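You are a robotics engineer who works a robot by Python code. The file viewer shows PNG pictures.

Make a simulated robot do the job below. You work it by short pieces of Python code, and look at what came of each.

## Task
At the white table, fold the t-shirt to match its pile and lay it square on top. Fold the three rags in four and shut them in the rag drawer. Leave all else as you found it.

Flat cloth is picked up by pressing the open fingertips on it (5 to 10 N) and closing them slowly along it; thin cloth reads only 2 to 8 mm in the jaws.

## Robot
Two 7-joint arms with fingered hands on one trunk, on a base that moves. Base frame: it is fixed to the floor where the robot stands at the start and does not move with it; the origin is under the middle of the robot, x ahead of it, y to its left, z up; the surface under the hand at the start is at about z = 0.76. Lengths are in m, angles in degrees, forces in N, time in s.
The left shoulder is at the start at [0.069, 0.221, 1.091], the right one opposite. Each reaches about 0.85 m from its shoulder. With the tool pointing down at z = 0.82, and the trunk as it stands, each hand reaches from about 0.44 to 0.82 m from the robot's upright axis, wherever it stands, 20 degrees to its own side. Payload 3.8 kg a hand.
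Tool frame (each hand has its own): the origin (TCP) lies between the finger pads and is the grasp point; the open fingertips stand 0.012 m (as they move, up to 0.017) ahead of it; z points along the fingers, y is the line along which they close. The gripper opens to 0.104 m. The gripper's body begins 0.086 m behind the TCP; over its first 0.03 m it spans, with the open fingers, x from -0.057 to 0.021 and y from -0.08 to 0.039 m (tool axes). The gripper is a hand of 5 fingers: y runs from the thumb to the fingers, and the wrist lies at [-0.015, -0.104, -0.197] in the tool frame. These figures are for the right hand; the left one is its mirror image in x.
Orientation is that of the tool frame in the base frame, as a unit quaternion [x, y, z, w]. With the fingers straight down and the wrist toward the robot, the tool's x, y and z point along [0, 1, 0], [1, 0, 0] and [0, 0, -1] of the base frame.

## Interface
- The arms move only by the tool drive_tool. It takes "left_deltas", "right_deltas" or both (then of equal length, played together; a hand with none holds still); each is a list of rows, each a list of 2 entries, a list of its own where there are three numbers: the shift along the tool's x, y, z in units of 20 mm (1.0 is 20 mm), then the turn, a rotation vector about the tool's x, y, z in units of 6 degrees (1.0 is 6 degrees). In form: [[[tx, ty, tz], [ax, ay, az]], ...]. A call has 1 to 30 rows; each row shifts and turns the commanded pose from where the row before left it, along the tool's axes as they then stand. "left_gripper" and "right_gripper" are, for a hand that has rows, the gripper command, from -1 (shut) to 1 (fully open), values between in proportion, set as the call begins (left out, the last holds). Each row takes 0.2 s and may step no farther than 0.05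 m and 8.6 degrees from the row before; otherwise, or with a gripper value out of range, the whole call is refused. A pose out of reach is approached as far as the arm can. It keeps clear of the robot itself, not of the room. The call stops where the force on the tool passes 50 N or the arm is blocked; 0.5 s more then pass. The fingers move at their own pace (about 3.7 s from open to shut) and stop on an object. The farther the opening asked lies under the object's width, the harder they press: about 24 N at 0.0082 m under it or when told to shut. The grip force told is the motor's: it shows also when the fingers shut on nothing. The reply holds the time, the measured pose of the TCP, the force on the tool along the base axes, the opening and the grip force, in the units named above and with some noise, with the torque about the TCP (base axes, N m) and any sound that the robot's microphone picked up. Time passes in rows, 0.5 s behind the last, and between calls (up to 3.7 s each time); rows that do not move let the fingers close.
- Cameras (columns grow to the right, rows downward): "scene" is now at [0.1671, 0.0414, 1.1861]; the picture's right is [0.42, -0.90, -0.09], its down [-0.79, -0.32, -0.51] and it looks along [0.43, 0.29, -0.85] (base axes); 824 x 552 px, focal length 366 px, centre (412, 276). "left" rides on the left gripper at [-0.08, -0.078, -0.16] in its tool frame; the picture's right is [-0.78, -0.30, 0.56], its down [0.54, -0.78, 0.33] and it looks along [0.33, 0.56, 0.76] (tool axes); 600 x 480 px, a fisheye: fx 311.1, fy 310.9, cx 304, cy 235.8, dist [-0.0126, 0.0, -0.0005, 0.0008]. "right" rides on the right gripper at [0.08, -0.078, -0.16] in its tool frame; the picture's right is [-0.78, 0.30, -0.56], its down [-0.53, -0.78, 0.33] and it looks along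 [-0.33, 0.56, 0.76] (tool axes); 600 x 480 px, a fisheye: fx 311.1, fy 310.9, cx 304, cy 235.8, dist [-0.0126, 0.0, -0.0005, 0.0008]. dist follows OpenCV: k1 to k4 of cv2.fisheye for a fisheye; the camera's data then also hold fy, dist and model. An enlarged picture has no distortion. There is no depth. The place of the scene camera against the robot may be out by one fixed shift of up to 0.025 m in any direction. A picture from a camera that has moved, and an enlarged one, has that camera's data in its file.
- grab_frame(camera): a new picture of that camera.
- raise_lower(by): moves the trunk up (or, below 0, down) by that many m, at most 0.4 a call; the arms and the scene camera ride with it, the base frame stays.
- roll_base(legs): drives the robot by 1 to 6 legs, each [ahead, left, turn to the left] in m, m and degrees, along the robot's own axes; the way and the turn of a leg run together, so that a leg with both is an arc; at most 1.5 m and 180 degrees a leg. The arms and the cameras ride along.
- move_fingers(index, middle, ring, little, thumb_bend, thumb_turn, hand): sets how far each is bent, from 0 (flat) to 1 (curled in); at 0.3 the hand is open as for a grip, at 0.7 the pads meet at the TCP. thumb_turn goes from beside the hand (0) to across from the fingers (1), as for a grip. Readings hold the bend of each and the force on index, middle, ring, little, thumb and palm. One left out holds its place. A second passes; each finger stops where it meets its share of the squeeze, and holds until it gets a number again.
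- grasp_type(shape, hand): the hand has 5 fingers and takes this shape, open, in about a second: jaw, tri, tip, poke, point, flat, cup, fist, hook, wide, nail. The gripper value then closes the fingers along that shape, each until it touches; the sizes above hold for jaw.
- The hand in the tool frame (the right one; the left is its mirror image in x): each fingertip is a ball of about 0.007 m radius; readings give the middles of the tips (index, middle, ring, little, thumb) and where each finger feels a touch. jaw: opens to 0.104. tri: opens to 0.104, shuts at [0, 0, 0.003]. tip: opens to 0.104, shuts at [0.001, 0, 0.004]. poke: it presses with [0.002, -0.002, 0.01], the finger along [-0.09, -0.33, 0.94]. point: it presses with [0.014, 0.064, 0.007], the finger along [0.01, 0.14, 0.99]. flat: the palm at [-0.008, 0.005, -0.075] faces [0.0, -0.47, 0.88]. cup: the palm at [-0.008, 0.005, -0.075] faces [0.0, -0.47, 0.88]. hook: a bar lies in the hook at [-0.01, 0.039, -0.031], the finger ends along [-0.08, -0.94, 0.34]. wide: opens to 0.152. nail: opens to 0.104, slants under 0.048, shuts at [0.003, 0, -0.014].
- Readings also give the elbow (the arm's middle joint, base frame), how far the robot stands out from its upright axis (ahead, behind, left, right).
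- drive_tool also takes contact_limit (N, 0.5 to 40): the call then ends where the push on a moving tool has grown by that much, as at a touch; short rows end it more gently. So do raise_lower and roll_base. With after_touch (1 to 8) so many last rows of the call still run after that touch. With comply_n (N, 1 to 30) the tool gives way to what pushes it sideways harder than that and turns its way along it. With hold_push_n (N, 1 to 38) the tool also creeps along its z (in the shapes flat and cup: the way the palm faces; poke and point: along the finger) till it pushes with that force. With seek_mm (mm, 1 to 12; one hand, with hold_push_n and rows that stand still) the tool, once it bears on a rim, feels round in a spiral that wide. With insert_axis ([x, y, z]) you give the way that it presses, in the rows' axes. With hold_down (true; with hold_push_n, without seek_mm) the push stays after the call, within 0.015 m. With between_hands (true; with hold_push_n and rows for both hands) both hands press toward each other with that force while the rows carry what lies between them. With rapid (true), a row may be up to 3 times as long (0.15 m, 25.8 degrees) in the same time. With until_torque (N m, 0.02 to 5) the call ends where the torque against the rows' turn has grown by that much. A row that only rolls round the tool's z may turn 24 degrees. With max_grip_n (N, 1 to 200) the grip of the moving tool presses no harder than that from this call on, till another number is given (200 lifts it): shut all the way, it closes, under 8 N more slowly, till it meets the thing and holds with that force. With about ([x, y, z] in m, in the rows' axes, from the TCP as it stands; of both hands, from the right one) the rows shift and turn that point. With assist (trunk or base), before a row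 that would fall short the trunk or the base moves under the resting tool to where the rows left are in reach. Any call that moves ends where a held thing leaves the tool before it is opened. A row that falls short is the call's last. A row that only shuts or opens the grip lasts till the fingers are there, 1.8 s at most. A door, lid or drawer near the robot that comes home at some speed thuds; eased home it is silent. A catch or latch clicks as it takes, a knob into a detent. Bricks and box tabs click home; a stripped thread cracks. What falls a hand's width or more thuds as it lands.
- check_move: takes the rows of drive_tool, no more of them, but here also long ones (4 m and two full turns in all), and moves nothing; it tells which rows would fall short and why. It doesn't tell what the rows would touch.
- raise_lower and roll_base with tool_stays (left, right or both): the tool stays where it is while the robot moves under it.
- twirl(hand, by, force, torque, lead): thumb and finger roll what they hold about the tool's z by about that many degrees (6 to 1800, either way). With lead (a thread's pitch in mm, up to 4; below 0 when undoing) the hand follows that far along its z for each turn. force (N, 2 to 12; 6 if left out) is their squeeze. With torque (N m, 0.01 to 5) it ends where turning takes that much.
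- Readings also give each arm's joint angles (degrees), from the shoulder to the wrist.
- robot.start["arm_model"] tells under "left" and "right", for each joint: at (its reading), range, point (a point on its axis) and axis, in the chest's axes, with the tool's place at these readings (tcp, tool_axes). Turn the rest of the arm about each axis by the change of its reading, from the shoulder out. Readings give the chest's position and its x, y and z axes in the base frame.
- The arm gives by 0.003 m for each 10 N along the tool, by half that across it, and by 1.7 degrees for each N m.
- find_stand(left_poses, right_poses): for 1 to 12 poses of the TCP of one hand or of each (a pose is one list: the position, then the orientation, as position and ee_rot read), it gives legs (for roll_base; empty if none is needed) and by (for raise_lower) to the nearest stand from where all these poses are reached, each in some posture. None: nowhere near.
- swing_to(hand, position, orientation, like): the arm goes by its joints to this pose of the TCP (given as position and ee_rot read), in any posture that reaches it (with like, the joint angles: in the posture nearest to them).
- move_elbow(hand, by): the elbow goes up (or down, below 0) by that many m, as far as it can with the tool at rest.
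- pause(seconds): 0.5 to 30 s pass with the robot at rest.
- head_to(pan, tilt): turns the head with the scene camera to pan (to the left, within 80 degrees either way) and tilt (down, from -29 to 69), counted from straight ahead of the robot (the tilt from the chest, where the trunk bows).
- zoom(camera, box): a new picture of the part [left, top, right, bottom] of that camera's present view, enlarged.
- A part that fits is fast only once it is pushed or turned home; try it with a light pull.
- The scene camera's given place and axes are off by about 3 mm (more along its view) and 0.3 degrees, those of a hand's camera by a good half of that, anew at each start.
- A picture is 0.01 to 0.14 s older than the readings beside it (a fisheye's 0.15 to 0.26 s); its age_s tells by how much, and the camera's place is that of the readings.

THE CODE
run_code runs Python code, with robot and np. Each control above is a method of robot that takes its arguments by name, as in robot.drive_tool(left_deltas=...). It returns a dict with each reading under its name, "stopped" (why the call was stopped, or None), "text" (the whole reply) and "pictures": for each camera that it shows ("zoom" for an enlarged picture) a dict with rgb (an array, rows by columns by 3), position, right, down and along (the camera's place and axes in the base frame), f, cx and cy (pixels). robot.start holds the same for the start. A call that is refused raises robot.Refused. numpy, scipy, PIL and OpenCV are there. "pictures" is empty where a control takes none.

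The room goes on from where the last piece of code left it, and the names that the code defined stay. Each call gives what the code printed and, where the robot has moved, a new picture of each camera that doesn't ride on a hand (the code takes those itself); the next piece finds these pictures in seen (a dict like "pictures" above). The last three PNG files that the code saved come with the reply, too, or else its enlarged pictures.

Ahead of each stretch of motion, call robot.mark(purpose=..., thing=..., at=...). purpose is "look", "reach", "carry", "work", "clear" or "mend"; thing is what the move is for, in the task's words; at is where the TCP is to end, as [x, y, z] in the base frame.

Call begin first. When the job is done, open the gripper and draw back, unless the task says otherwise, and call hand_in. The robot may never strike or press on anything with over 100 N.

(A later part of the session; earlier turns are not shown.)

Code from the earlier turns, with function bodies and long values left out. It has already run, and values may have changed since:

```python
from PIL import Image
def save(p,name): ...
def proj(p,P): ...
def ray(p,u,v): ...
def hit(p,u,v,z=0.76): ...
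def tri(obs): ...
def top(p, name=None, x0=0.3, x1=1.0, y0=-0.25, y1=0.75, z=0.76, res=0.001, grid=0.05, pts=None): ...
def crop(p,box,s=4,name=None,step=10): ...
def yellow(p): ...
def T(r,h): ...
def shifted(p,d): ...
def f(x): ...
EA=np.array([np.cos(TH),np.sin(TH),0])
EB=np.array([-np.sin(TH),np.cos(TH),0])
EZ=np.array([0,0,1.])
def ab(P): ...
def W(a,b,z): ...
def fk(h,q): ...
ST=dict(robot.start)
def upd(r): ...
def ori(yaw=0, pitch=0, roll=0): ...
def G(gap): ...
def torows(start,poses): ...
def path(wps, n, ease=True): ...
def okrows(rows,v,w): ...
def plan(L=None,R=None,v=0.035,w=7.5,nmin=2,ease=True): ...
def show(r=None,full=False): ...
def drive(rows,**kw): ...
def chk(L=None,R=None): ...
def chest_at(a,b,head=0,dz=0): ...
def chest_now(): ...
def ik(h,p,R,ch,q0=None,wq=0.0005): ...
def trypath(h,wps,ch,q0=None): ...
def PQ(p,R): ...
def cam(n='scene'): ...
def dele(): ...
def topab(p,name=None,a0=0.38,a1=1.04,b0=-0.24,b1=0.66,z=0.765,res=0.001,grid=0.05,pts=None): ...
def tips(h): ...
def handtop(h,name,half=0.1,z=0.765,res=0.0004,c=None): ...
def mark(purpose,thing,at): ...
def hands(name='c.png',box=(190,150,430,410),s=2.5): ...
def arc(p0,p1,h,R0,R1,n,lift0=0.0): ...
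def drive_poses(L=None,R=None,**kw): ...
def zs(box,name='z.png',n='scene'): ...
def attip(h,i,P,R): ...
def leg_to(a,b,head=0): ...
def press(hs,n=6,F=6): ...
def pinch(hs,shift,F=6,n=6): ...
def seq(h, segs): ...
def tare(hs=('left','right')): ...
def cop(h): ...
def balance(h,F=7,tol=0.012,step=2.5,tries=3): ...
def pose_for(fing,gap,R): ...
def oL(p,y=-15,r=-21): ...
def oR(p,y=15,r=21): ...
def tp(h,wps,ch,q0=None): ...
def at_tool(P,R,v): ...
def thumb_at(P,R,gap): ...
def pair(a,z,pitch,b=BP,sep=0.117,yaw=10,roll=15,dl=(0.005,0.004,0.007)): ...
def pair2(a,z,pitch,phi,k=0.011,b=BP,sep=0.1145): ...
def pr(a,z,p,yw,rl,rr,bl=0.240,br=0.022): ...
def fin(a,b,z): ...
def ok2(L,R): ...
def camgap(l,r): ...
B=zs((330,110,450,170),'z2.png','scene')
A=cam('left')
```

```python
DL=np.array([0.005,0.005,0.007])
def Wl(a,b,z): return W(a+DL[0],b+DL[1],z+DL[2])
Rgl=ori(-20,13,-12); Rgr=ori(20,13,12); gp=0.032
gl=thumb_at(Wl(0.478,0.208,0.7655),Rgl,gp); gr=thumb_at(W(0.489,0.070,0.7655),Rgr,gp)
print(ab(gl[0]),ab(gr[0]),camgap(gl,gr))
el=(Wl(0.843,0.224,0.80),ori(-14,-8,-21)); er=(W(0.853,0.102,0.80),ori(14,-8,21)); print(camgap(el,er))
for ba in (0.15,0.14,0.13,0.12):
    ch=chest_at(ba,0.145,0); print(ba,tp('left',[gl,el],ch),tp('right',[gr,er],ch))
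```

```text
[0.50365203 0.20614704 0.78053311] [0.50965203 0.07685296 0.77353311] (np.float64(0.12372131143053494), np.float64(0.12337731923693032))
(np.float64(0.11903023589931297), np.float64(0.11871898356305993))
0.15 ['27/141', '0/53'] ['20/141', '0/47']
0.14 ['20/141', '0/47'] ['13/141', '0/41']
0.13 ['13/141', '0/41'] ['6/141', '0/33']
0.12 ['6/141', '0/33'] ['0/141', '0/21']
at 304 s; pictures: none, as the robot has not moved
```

```python
mark('reach','t-shirt',gr[0])
r=upd(robot.roll_base(legs=[leg_to(0.105,0.145,0)])); show(r)
print(np.round(ab(np.array(ST['robot x, y, heading'][:2]+[0])),4))
up=EZ*0.022-EA*0.002
L=[(W(0.60,0.30,0.865),ori(-40,13,-12)),(gl[0]+EZ*0.045+EB*0.01,Rgl),(gl[0]+up,Rgl)]
R=[(W(0.53,0.10,0.85),ori(50,2,10)),(gr[0]+EZ*0.045,Rgr),(gr[0]+up,Rgr)]
rows=plan(L,R)
Ls=path([T(ST,'left')]+L,len(rows['left_deltas']),True); Rs_=path([T(ST,'right')]+R,len(rows['left_deltas']),True)
print([round(camgap(a,b)[0],3) for a,b in zip(Ls,Rs_)]); print([round(np.linalg.norm(a[0]-b[0]),3) for a,b in zip(Ls,Rs_)])
print(robot.check_move(**rows)['text'][:600])
```

```text
left ab [0.6597 0.4235 0.8991] rot [ -4.9 -16.2  67.8] F [0.2, 0.1, 0.2] gap 0.0353 gf 0.2 ff [0.0, 0.0, 0.0, 0.0, 0.0, 0.0] q [68.8, 58.6, -45.7, 76.6, 116.4, -80.3, -54.9]
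right ab [0.5066 0.2613 0.8457] rot [ 15.2  -3.9 -89.9] F [0.0, -0.2, -0.1] gap 0.0357 gf 0.1 ff [0.1, 0.0, 0.1, 0.0, 0.0, 0.0] q [81.9, 11.4, -74.5, 93.3, 82.5, -78.8, -10.9]
t 305.4 base [0.0897, 0.149, 5.0] chest [0.12, 0.153, 1.0995]
[0.1023 0.1406 0.    ]
[np.float64(0.313), np.float64(0.311), np.float64(0.308), np.float64(0.302), np.float64(0.293), np.float64(0.28), np.float64(0.261), np.float64(0.237), np.float64(0.211), np.float64(0.186), np.float64(0.163), np.float64(0.141), np.float64(0.128), np.float64(0.124)]
[np.float64(0.228), np.float64(0.225), np.float64(0.223), np.float64(0.22), np.float64(0.216), np.float64(0.21), np.float64(0.2), np.float64(0.185), np.float64(0.171), np.float64(0.16), np.float64(0.15), np.float64(0.141), np.float64(0.134), np.float64(0.13)]
left hand would fall short: row 12 (row 12: joint 4 at its end (1 is at the shoulder); short by 0.015 m and 3.0 degrees; another posture of the arm reaches the last pose; with assist the robot looks for a place from which the rows are in reach)
left fingertips at the last pose, as now bent (base frame): [[0.504, 0.236, 0.805], [0.509, 0.252, 0.802], [0.515, 0.269, 0.803], [0.518, 0.286, 0.812], [0.458, 0.255, 0.794]]
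right fingertips at the last pose, as now bent (base frame): [[0.518, 0.138, 0.799], [0.526, 0.123, 0.795], [0.533, 0.108, 0.796], [0.541, 0.093, 0.805], [0.476, 0.111, 0.787]]
at 305 s; pictures: scene
```

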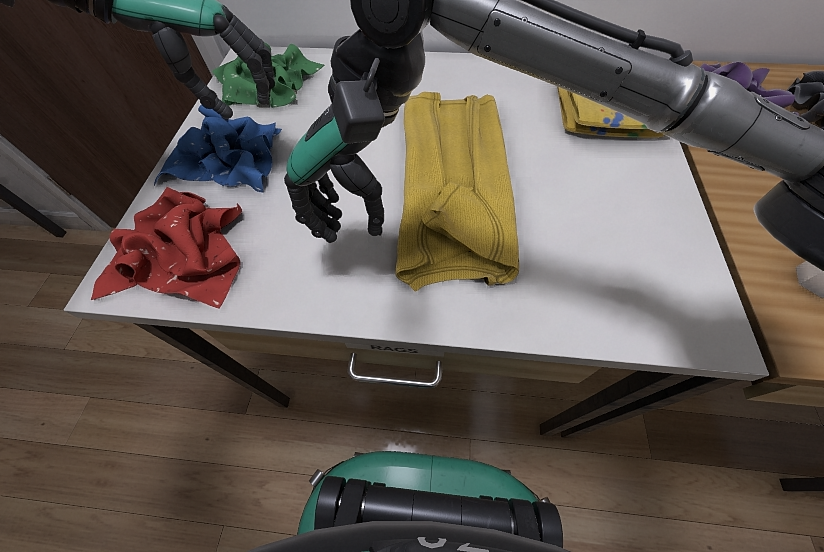

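```python
def go2(L,R,dry=False,v=0.035,w=7.5,nmin=2,**kw):
    rows=plan(L,R,v=v,w=w,nmin=nmin); n=len(next(iter(rows.values())))
    Ls=path([T(ST,'left')]+L,n,True) if L else [T(ST,'left')]*n
    Rs_=path([T(ST,'right')]+R,n,True) if R else [T(ST,'right')]*n
    cg=min(camgap(a,b)[0] for a,b in zip(Ls,Rs_)); hg=min(np.linalg.norm(a[0]-b[0]) for a,b in zip(Ls,Rs_))
    t=robot.check_move(**{k:x[:30] for k,x in rows.items()})['text']
    ok='every row' in t
    print('n',n,'camgap %.3f tcpgap %.3f'%(cg,hg),'ok' if ok else t[:500])
    if ok and cg>0.08 and not dry:
        r=drive(rows,**kw); show(r); return r
up=EZ*0.014+EA*0.002
L=[(W(0.60,0.31,0.865),ori(-40,10,-12)),(gl[0]+EZ*0.04+EB*0.012+EA*0.022,ori(-20,10,-12)),(gl[0]+up,Rgl)]
R=[(W(0.53,0.13,0.85),ori(50,2,10)),(gr[0]+EZ*0.042+EA*0.015,ori(20,10,12)),(gr[0]+up,Rgr)]
r=go2(L,R,left_gripper=G(gp),right_gripper=G(gp))
if r:
    hands('c.png',(100,80,520,460),1.8)
    handtop('left','h1.png',0.07,0.770,0.0002); handtop('right','h2.png',0.07,0.765,0.0002)
    print(np.round([ab(t) for t in tips('left')],3)); print(np.round([ab(t) for t in tips('right')],3))
```

```text
n 14 camgap 0.124 tcpgap 0.130 ok
left ab [0.505  0.2059 0.7945] rot [-10.8 -14.2  21. ] F [0.0, -0.3, 0.2] gap 0.0327 gf 0.0 ff [0.1, 0.0, 0.0, 0.0, 0.0, 0.1] q [41.3, 62.7, -61.4, 141.7, 16.0, -54.5, 66.0]
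right ab [0.5105 0.0778 0.787 ] rot [-10.6  14.1 -21.3] F [0.2, 0.9, 0.0] gap 0.0315 gf 0.1 ff [0.1, 0.0, 0.1, 0.0, 0.0, 0.1] q [44.1, 63.1, -64.6, 140.0, 15.8, -52.7, 67.0]
t 308.7 base [0.0897, 0.149, 5.0] chest [0.1197, 0.1531, 1.0991]
[[0.525 0.192 0.798]
 [0.531 0.207 0.794]
 [0.537 0.223 0.794]
 [0.543 0.24  0.804]
 [0.483 0.214 0.786]]
[[0.53  0.092 0.79 ]
 [0.537 0.077 0.786]
 [0.541 0.061 0.786]
 [0.549 0.045 0.795]
 [0.489 0.071 0.779]]
at 309 s; pictures: scene, c.png, h1.png, h2.png
```

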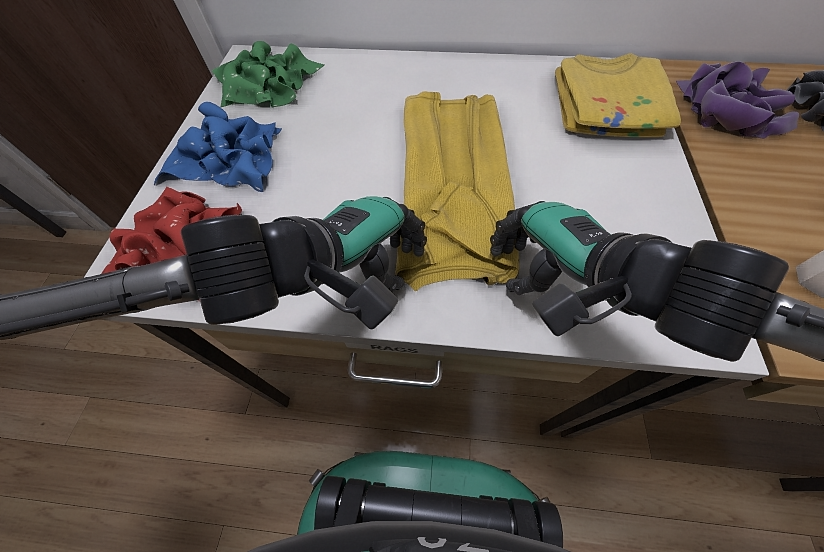

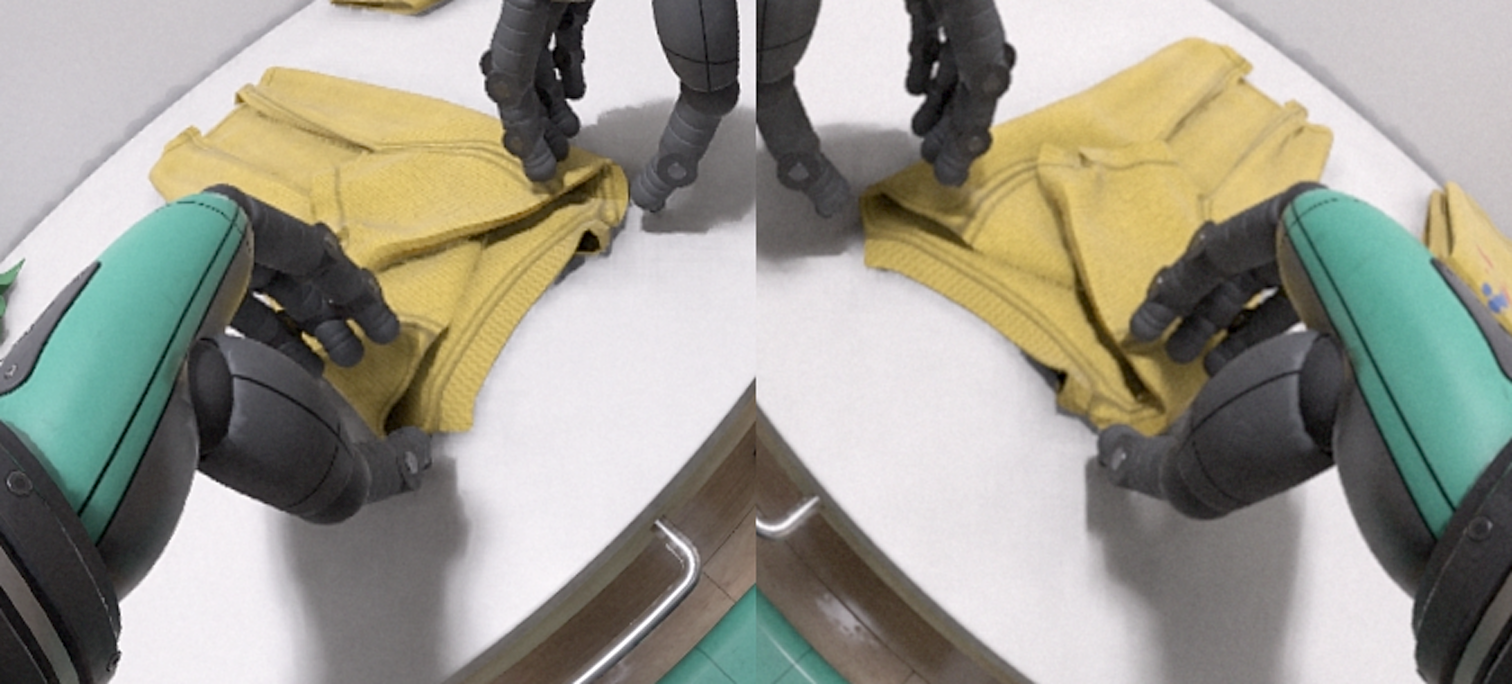

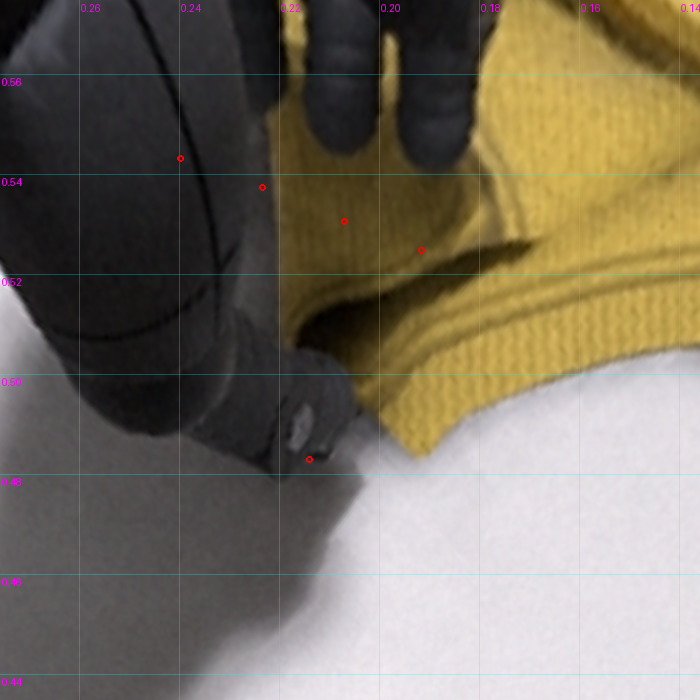

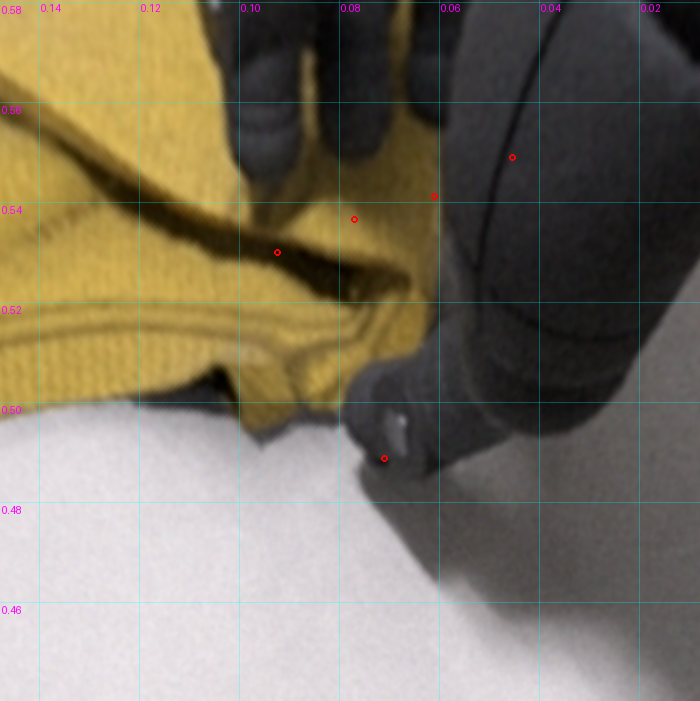

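```python
pl,Rl=T(ST,'left'); pr_,Rr=T(ST,'right')
mark('reach','t-shirt',pr_-EZ*0.013)
r=drive_poses(seq('left',[([(pl-EZ*0.012-EB*0.003+EA*0.001,Rgl)],3)]),seq('right',[([(pr_-EZ*0.012+EB*0.002-EA*0.001,Rgr)],3)])); show(r)
r=press(['left','right'],3,3.5); show(r)
print(np.round([ab(t) for t in tips('left')],4)); print(np.round([ab(t) for t in tips('right')],4))
hands('c.png',(180,200,400,400),3.2)
```

```text
left ab [0.5061 0.203  0.7829] rot [-10.8 -14.2  21. ] F [0.5, 0.1, 0.5] gap 0.0327 gf 0.1 ff [0.0, 0.0, 0.0, 0.1, 0.0, 0.1] q [40.2, 61.4, -62.2, 140.1, 14.0, -53.7, 66.0]
right ab [0.5105 0.0798 0.7761] rot [-10.6  14.1 -21.4] F [-0.1, 0.4, 1.9] gap 0.0315 gf 0.0 ff [0.0, 0.0, 0.1, 0.1, 1.8, 0.1] q [42.8, 62.1, -65.3, 138.7, 13.7, -51.9, 67.2]
t 309.7 base [0.0897, 0.149, 5.0] chest [0.1194, 0.1531, 1.099]
left ab [0.5064 0.2018 0.7795] rot [-10.7 -14.1  21. ] F [0.0, 0.6, 3.3] gap 0.0329 gf 0.1 ff [0.0, 0.1, 0.0, 0.0, 3.0, 0.0] q [39.9, 60.9, -62.4, 139.6, 13.4, -53.6, 66.0]
right ab [0.5102 0.0794 0.7754] rot [-10.5  14.  -21.4] F [0.3, 0.2, 3.3] gap 0.0334 gf 0.0 ff [0.1, 0.0, 0.0, 0.0, 3.4, 0.0] q [42.8, 62.1, -65.3, 138.7, 13.7, -51.9, 67.2]
t 311.4 base [0.0897, 0.149, 5.0] chest [0.1191, 0.1532, 1.0991]
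[[0.5263 0.1876 0.7825]
 [0.5322 0.2029 0.7789]
 [0.5388 0.2193 0.7789]
 [0.5448 0.2357 0.7891]
 [0.4845 0.21   0.7714]]
[[0.5296 0.094  0.7781]
 [0.5362 0.0785 0.774 ]
 [0.5408 0.0627 0.7745]
 [0.5486 0.0469 0.7838]
 [0.4896 0.0724 0.7682]]
at 311 s; pictures: scene, c.png
```

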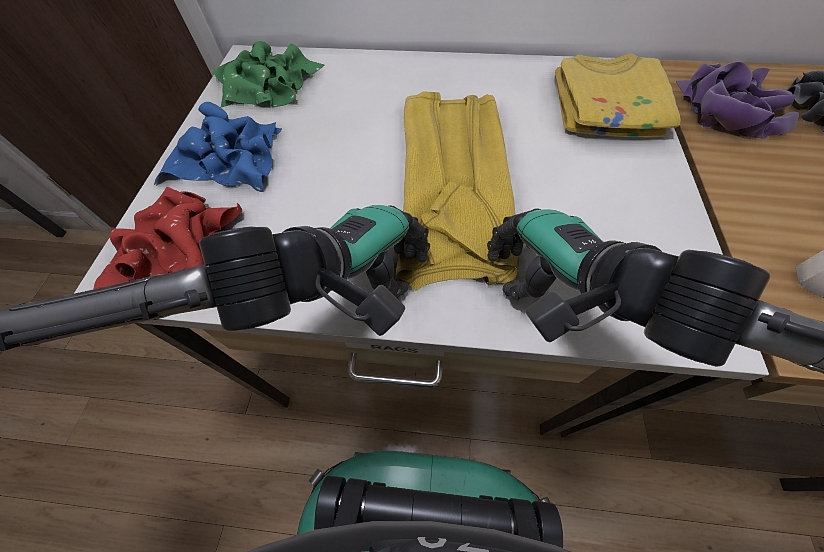

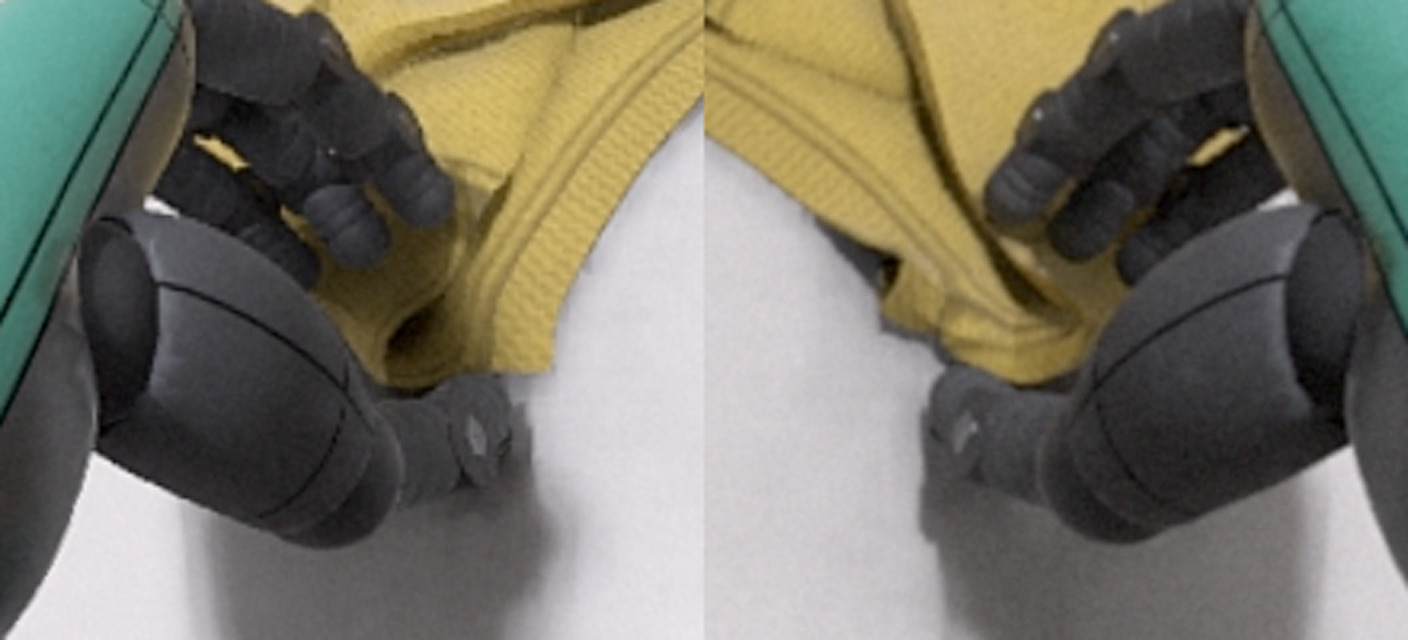

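```python
def hdir(yaw): return EA*np.cos(np.radians(yaw))+EB*np.sin(np.radians(yaw))
pl,Rl=T(ST,'left'); pr_,Rr=T(ST,'right')
Lp=seq('left',[([(pl+hdir(-20)*0.0135-EZ*0.002,ori(-20,16,-12))],5)]); Rp=seq('right',[([(pr_+hdir(20)*0.0135-EZ*0.002,ori(20,16,12))],5)])
r=drive_poses(Lp+[Lp[-1]]*2,Rp+[Rp[-1]]*2,left_gripper=-1,right_gripper=-1,hold_push_n=3.5,max_grip_n=10); show(r)
hands('c0.png',(180,200,400,400),3.2)
pl,Rl=T(ST,'left'); pr_,Rr=T(ST,'right')
mark('work','t-shirt',W(0.853,0.10,0.80))
r=go2([(pl+EZ*0.035+EA*0.008,ori(-20,9,-12))],[(pr_+EZ*0.035+EA*0.008,ori(20,9,12))],nmin=4)
hands('c.png',(100,80,520,460),1.8)
```

```text
left ab [0.5194 0.197  0.7792] rot [-13.9 -14.6  21.7] F [0.0, -0.2, 4.7] gap 0.0 gf 5.6 ff [0.0, 0.0, 0.1, 0.1, 0.0, 0.0] q [39.0, 59.7, -62.1, 137.6, 9.7, -50.8, 66.4]
right ab [0.5229 0.0838 0.7748] rot [-14.5  14.4 -21.4] F [1.1, 1.3, 4.3] gap 0.0 gf 10.4 ff [0.1, 0.1, 0.0, 0.1, 0.0, 0.0] q [41.0, 60.8, -64.9, 136.9, 7.7, -49.5, 69.0]
t 313.4 base [0.0897, 0.149, 5.0] chest [0.1188, 0.1532, 1.0993]
n 4 camgap 0.100 tcpgap 0.113 ok
left ab [0.5273 0.1974 0.8121] rot [ -6.8 -13.4  21. ] F [0.2, -0.1, 0.0] gap 0.0 gf 9.9 ff [0.1, 0.1, 0.0, 0.0, 0.0, 0.1] q [48.3, 57.3, -59.6, 137.7, 28.7, -60.6, 60.0]
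right ab [0.5311 0.0836 0.8079] rot [ -6.6  13.6 -20.7] F [-0.1, 0.9, 0.0] gap 0.0 gf 10.1 ff [0.0, 0.0, 0.0, 0.0, 0.0, 0.0] q [50.7, 58.8, -62.4, 136.9, 28.7, -58.6, 61.7]
t 315.1 base [0.0897, 0.149, 5.0] chest [0.1195, 0.1532, 1.0989]
at 315 s; pictures: scene, c0.png, c.png
```

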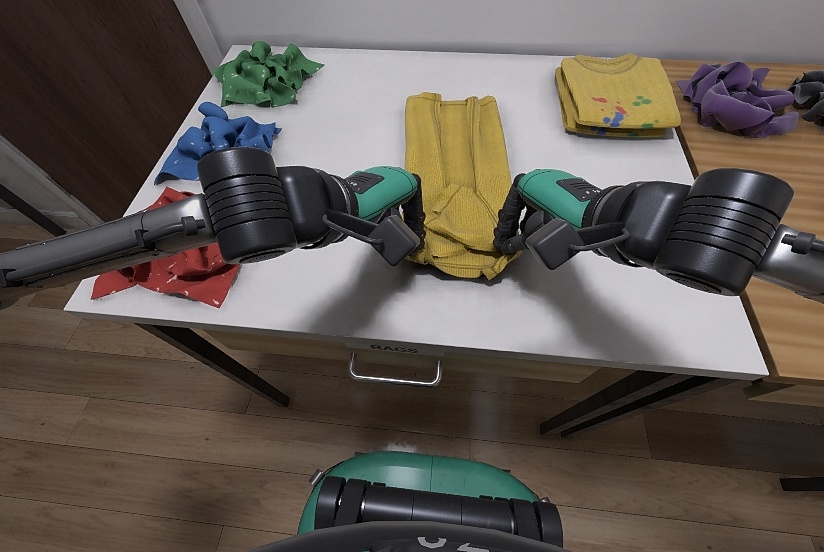

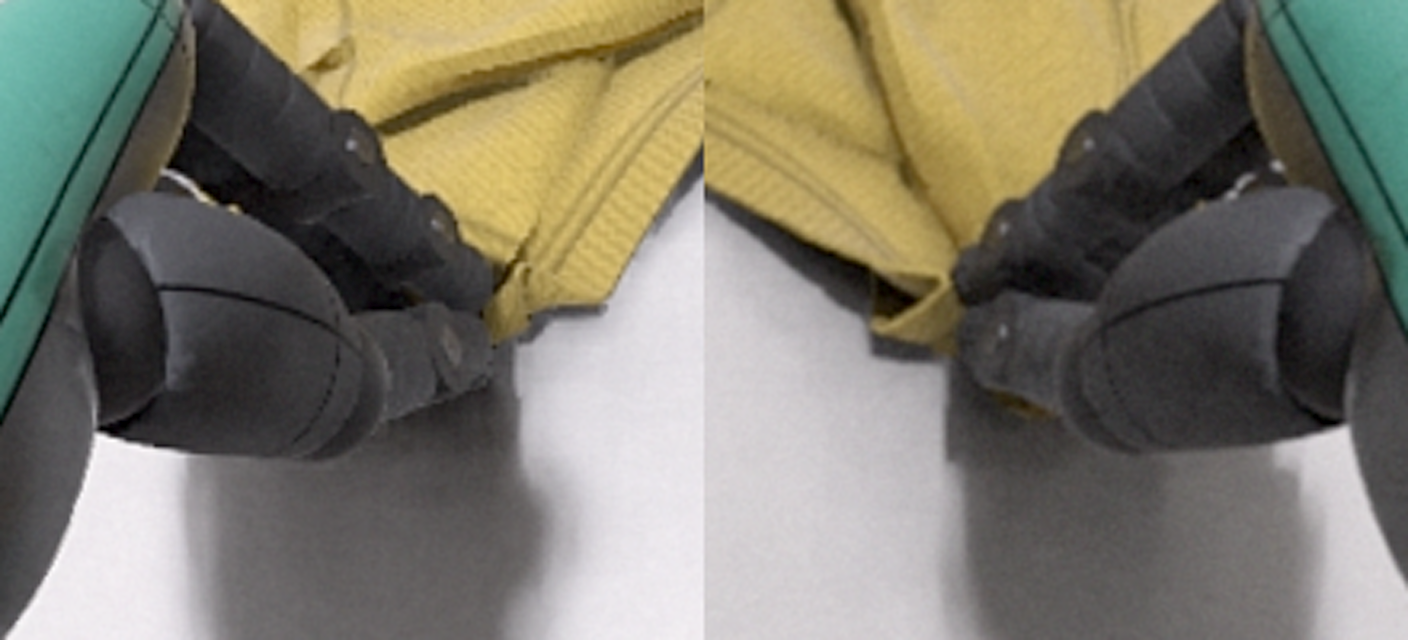

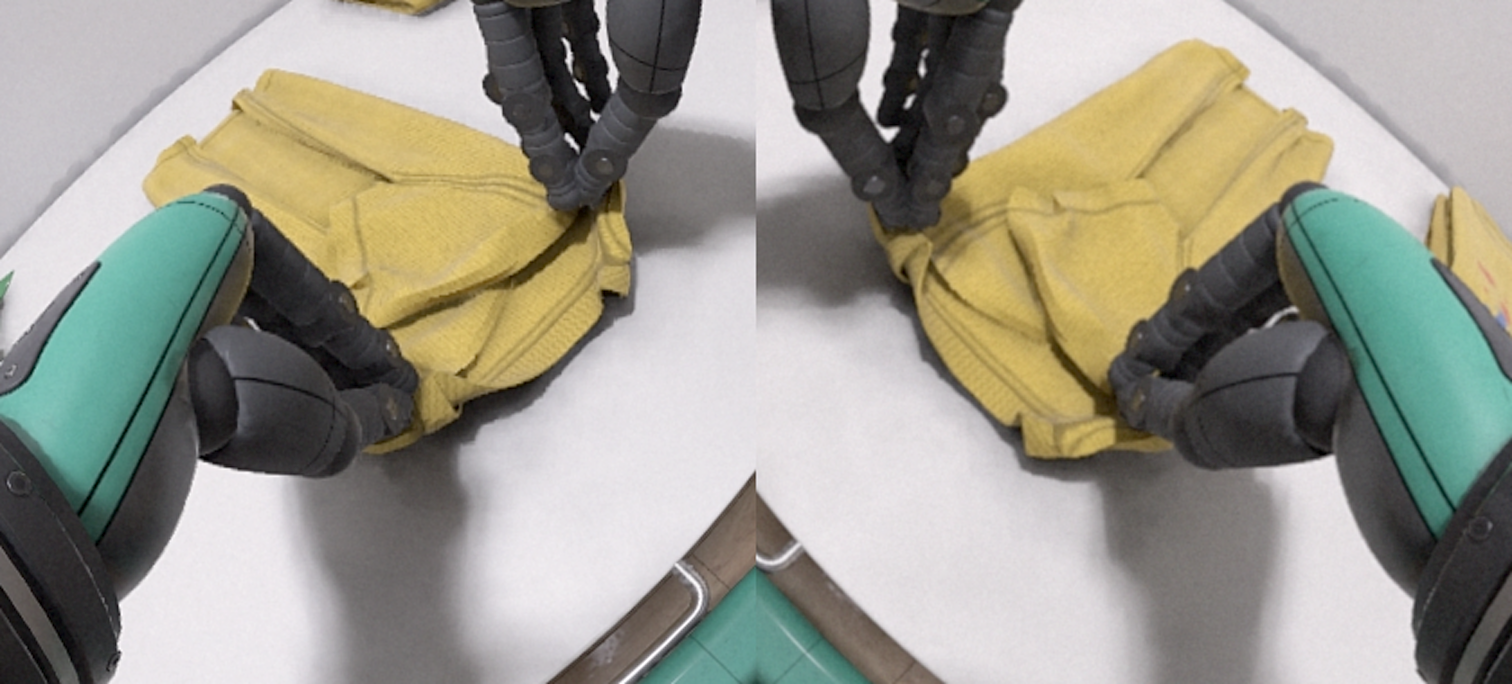

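```python
zs((350,140,490,280),'z1.png','left')
zs((120,150,260,290),'z2.png','right')
zs((390,200,540,300),'z3.png','scene')
```

```text
at 315 s; pictures: z1.png, z2.png, z3.png
```

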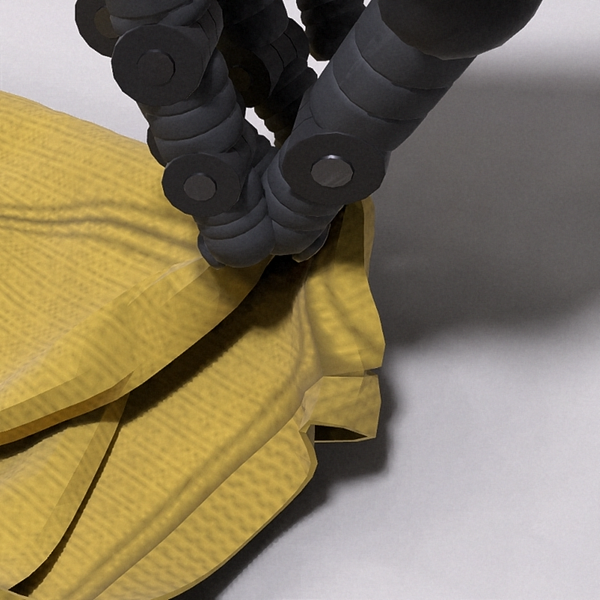

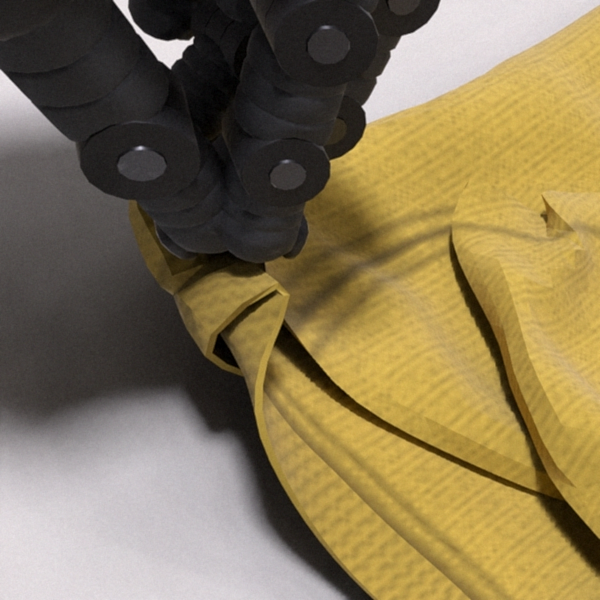

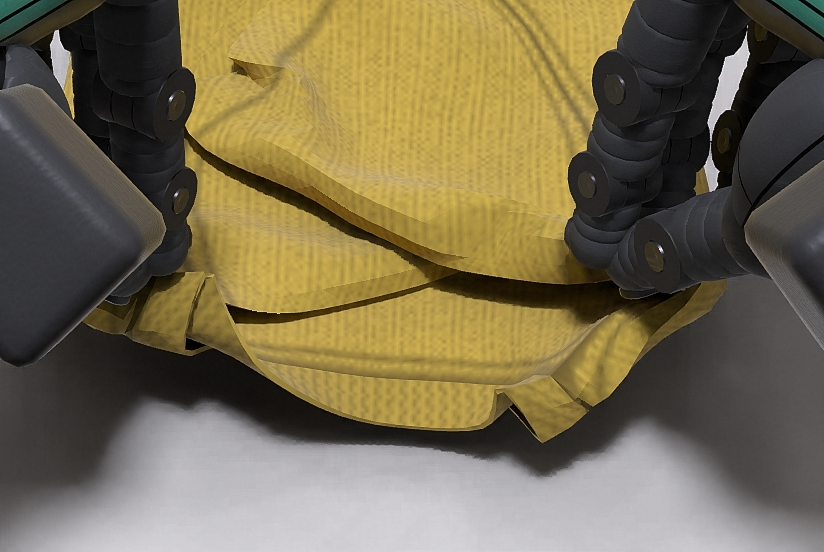

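```python
L=[(Wl(0.55,0.197,0.853),ori(-19,4,-15)),(Wl(0.612,0.205,0.895),ori(-17,-2,-18))]
R=[(W(0.555,0.081,0.852),ori(19,4,15)),(W(0.615,0.085,0.894),ori(17,-2,18))]
r=go2(L,R,v=0.025)
if r:
    r=upd(robot.roll_base(legs=[leg_to(0.188,0.150,0)])); show(r)
    hands('c.png',(60,60,540,470),1.6)
    zs((330,90,530,290),'z3.png','scene')
```

```text
n 7 camgap 0.103 tcpgap 0.116 ok
left ab [0.6176 0.2097 0.9006] rot [  4.8 -17.4  16.6] F [0.1, -0.2, 0.0] gap 0.0 gf 10.4 ff [0.1, 0.0, 0.0, 0.1, 0.1, 0.1] q [67.6, 47.0, -51.9, 116.2, 62.0, -72.9, 47.6]
right ab [0.6151 0.085  0.8938] rot [  4.8  17.7 -16.6] F [0.0, 0.4, 0.0] gap 0.0 gf 10.2 ff [0.1, 0.0, 0.0, 0.1, 0.0, 0.1] q [69.3, 47.0, -55.4, 116.5, 61.2, -71.1, 49.9]
t 317.9 base [0.0897, 0.149, 5.0] chest [0.1193, 0.1531, 1.0994]
left ab [0.7037 0.2191 0.8997] rot [  4.8 -17.5  16.5] F [-0.1, -0.2, 0.1] gap 0.0 gf 10.5 ff [0.0, 0.1, 0.0, 0.1, 0.0, 0.1] q [67.6, 47.0, -51.9, 116.2, 62.0, -72.9, 47.6]
right ab [0.7013 0.0945 0.893 ] rot [  4.9  17.6 -16.6] F [0.6, -0.1, 0.1] gap 0.0 gf 9.1 ff [0.0, 0.1, 0.1, 0.0, 0.0, 0.0] q [69.3, 47.0, -55.4, 116.5, 61.2, -71.1, 49.9]
t 319.8 base [0.171, 0.1686, 5.1] chest [0.2047, 0.1697, 1.0995]
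at 320 s; pictures: scene, c.png, z3.png
```

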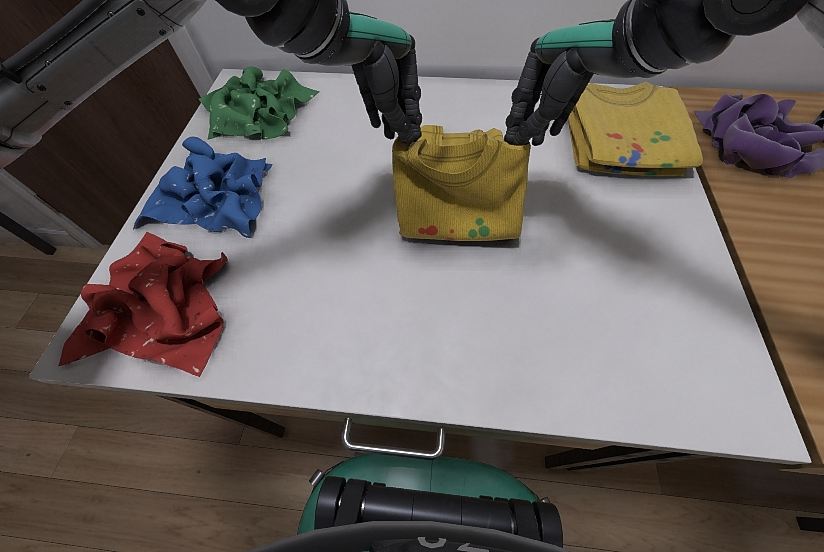

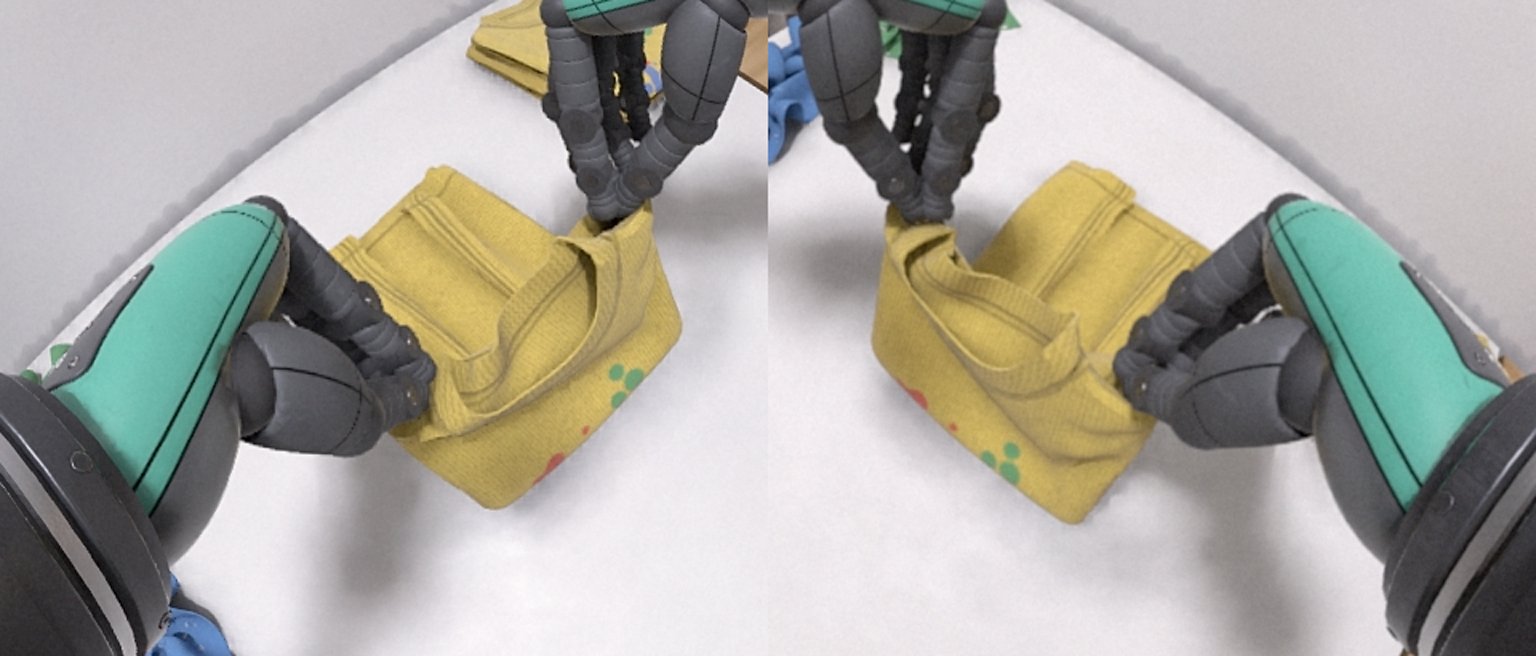

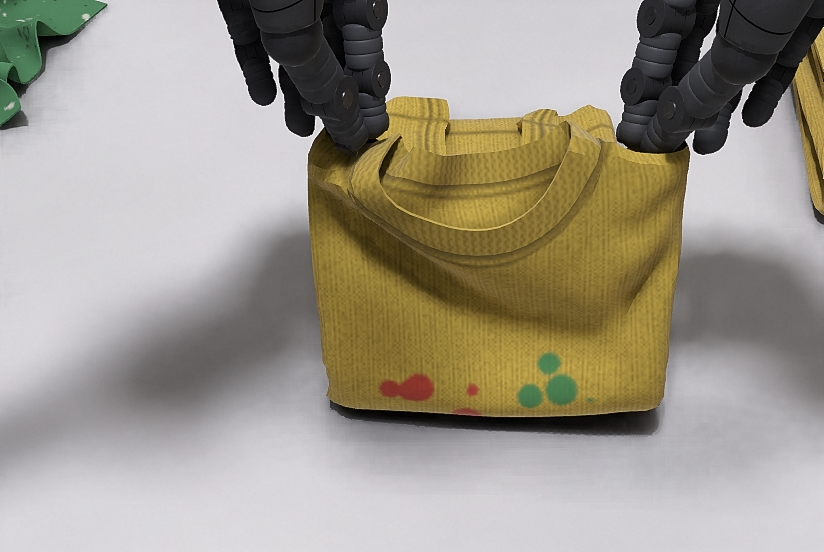

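```python
A=cam('left'); topab(A,'t1.png',0.62,0.92,0.03,0.28,0.772,0.0004,0.02)
A=cam('right'); topab(A,'t2.png',0.62,0.92,0.03,0.28,0.766,0.0004,0.02)
A=zs((380,100,550,260),'z3.png','scene'); topab(A,'t3.png',0.62,0.92,0.03,0.28,0.767,0.0004,0.02)
I=[Image.open(n) for n in ('t1.png','t2.png','t3.png')]; Image.fromarray(np.hstack([np.asarray(i) for i in I])).save('c.png')
import os
for n in ('t1.png','t2.png','t3.png','z3.png'): os.remove(n)
```

```text
at 320 s; pictures: c.png
```

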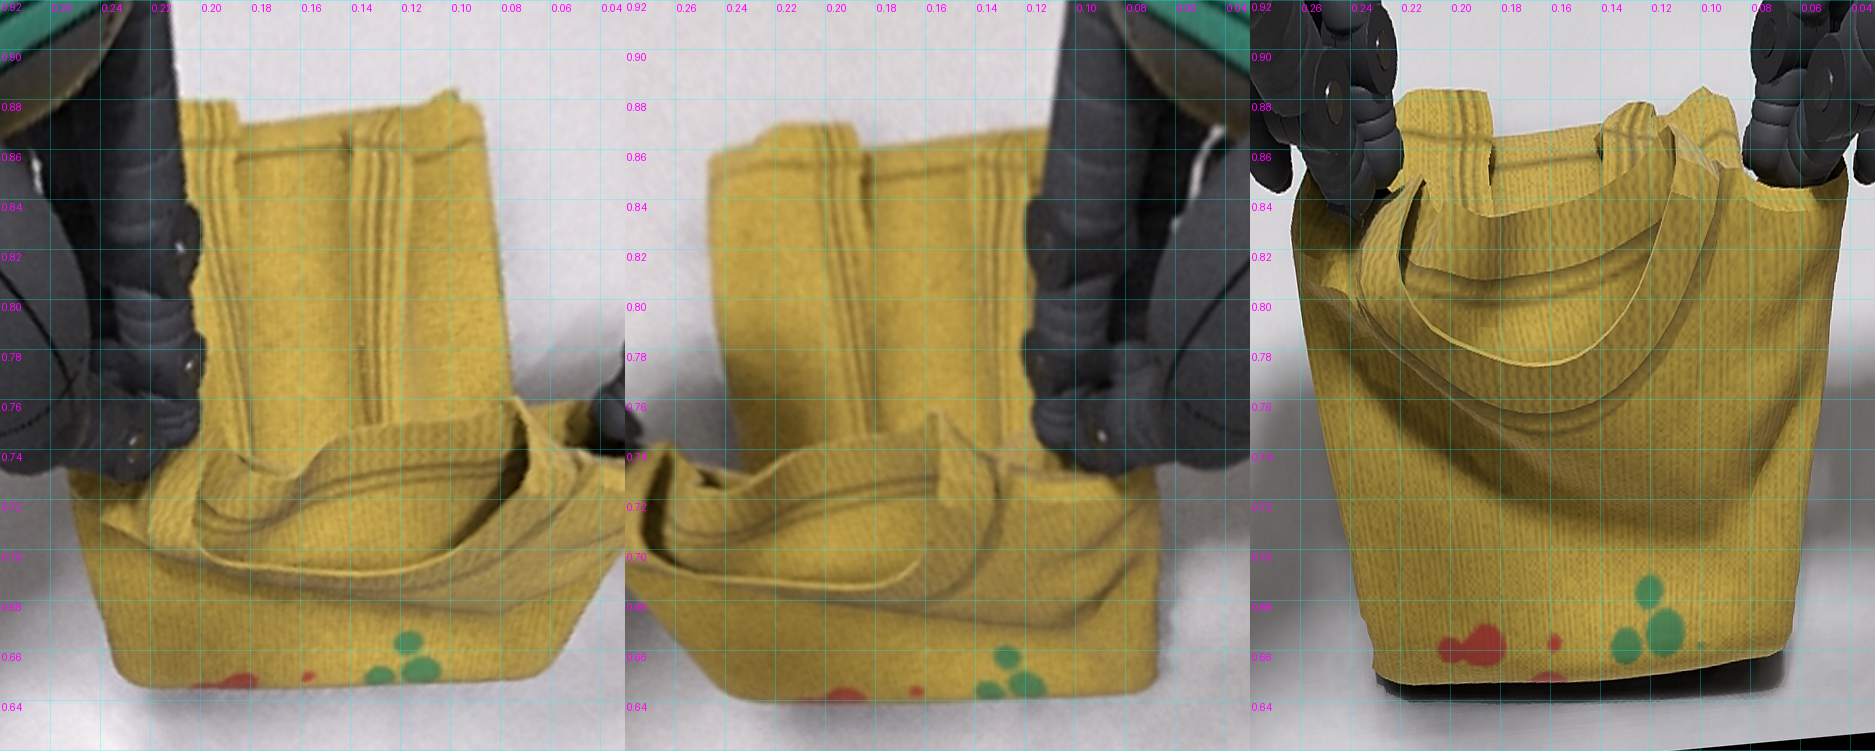

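```python
L=[(Wl(0.78,0.219,0.862),ori(-16,-12,-22)),(Wl(0.835,0.223,0.822),ori(-15,-18,-24)),(Wl(0.853,0.225,0.803),ori(-15,-20,-25))]
R=[(W(0.782,0.099,0.862),ori(16,-12,22)),(W(0.838,0.103,0.822),ori(15,-18,24)),(W(0.856,0.105,0.803),ori(15,-20,25))]
r=go2(L,R,v=0.025)
if r:
    hands('c.png',(60,60,540,470),1.6)
    A=zs((360,70,560,270),'z3.png','scene'); topab(A,'t3.png',0.62,0.94,0.0,0.30,0.785,0.0004,0.02)
```

```text
n 9 camgap 0.116 tcpgap 0.125 ok
left ab [0.857  0.2297 0.8106] rot [ 22.6 -22.1  10.5] F [0.1, -0.2, 0.5] gap 0.0 gf 10.1 ff [0.0, 0.1, 0.0, 0.1, 0.1, 0.1] q [79.8, 15.9, -53.8, 45.6, 72.6, -73.4, 16.2]
right ab [0.8553 0.1056 0.8038] rot [ 22.8  22.  -10.4] F [0.7, -0.7, 1.0] gap 0.0 gf 10.4 ff [0.0, 0.0, 0.0, 0.0, 0.1, 0.0] q [80.4, 13.0, -56.7, 44.3, 73.0, -71.3, 18.9]
t 322.3 base [0.1709, 0.1686, 5.1] chest [0.2035, 0.1695, 1.0996]
at 323 s; pictures: scene, c.png, z3.png, t3.png
```

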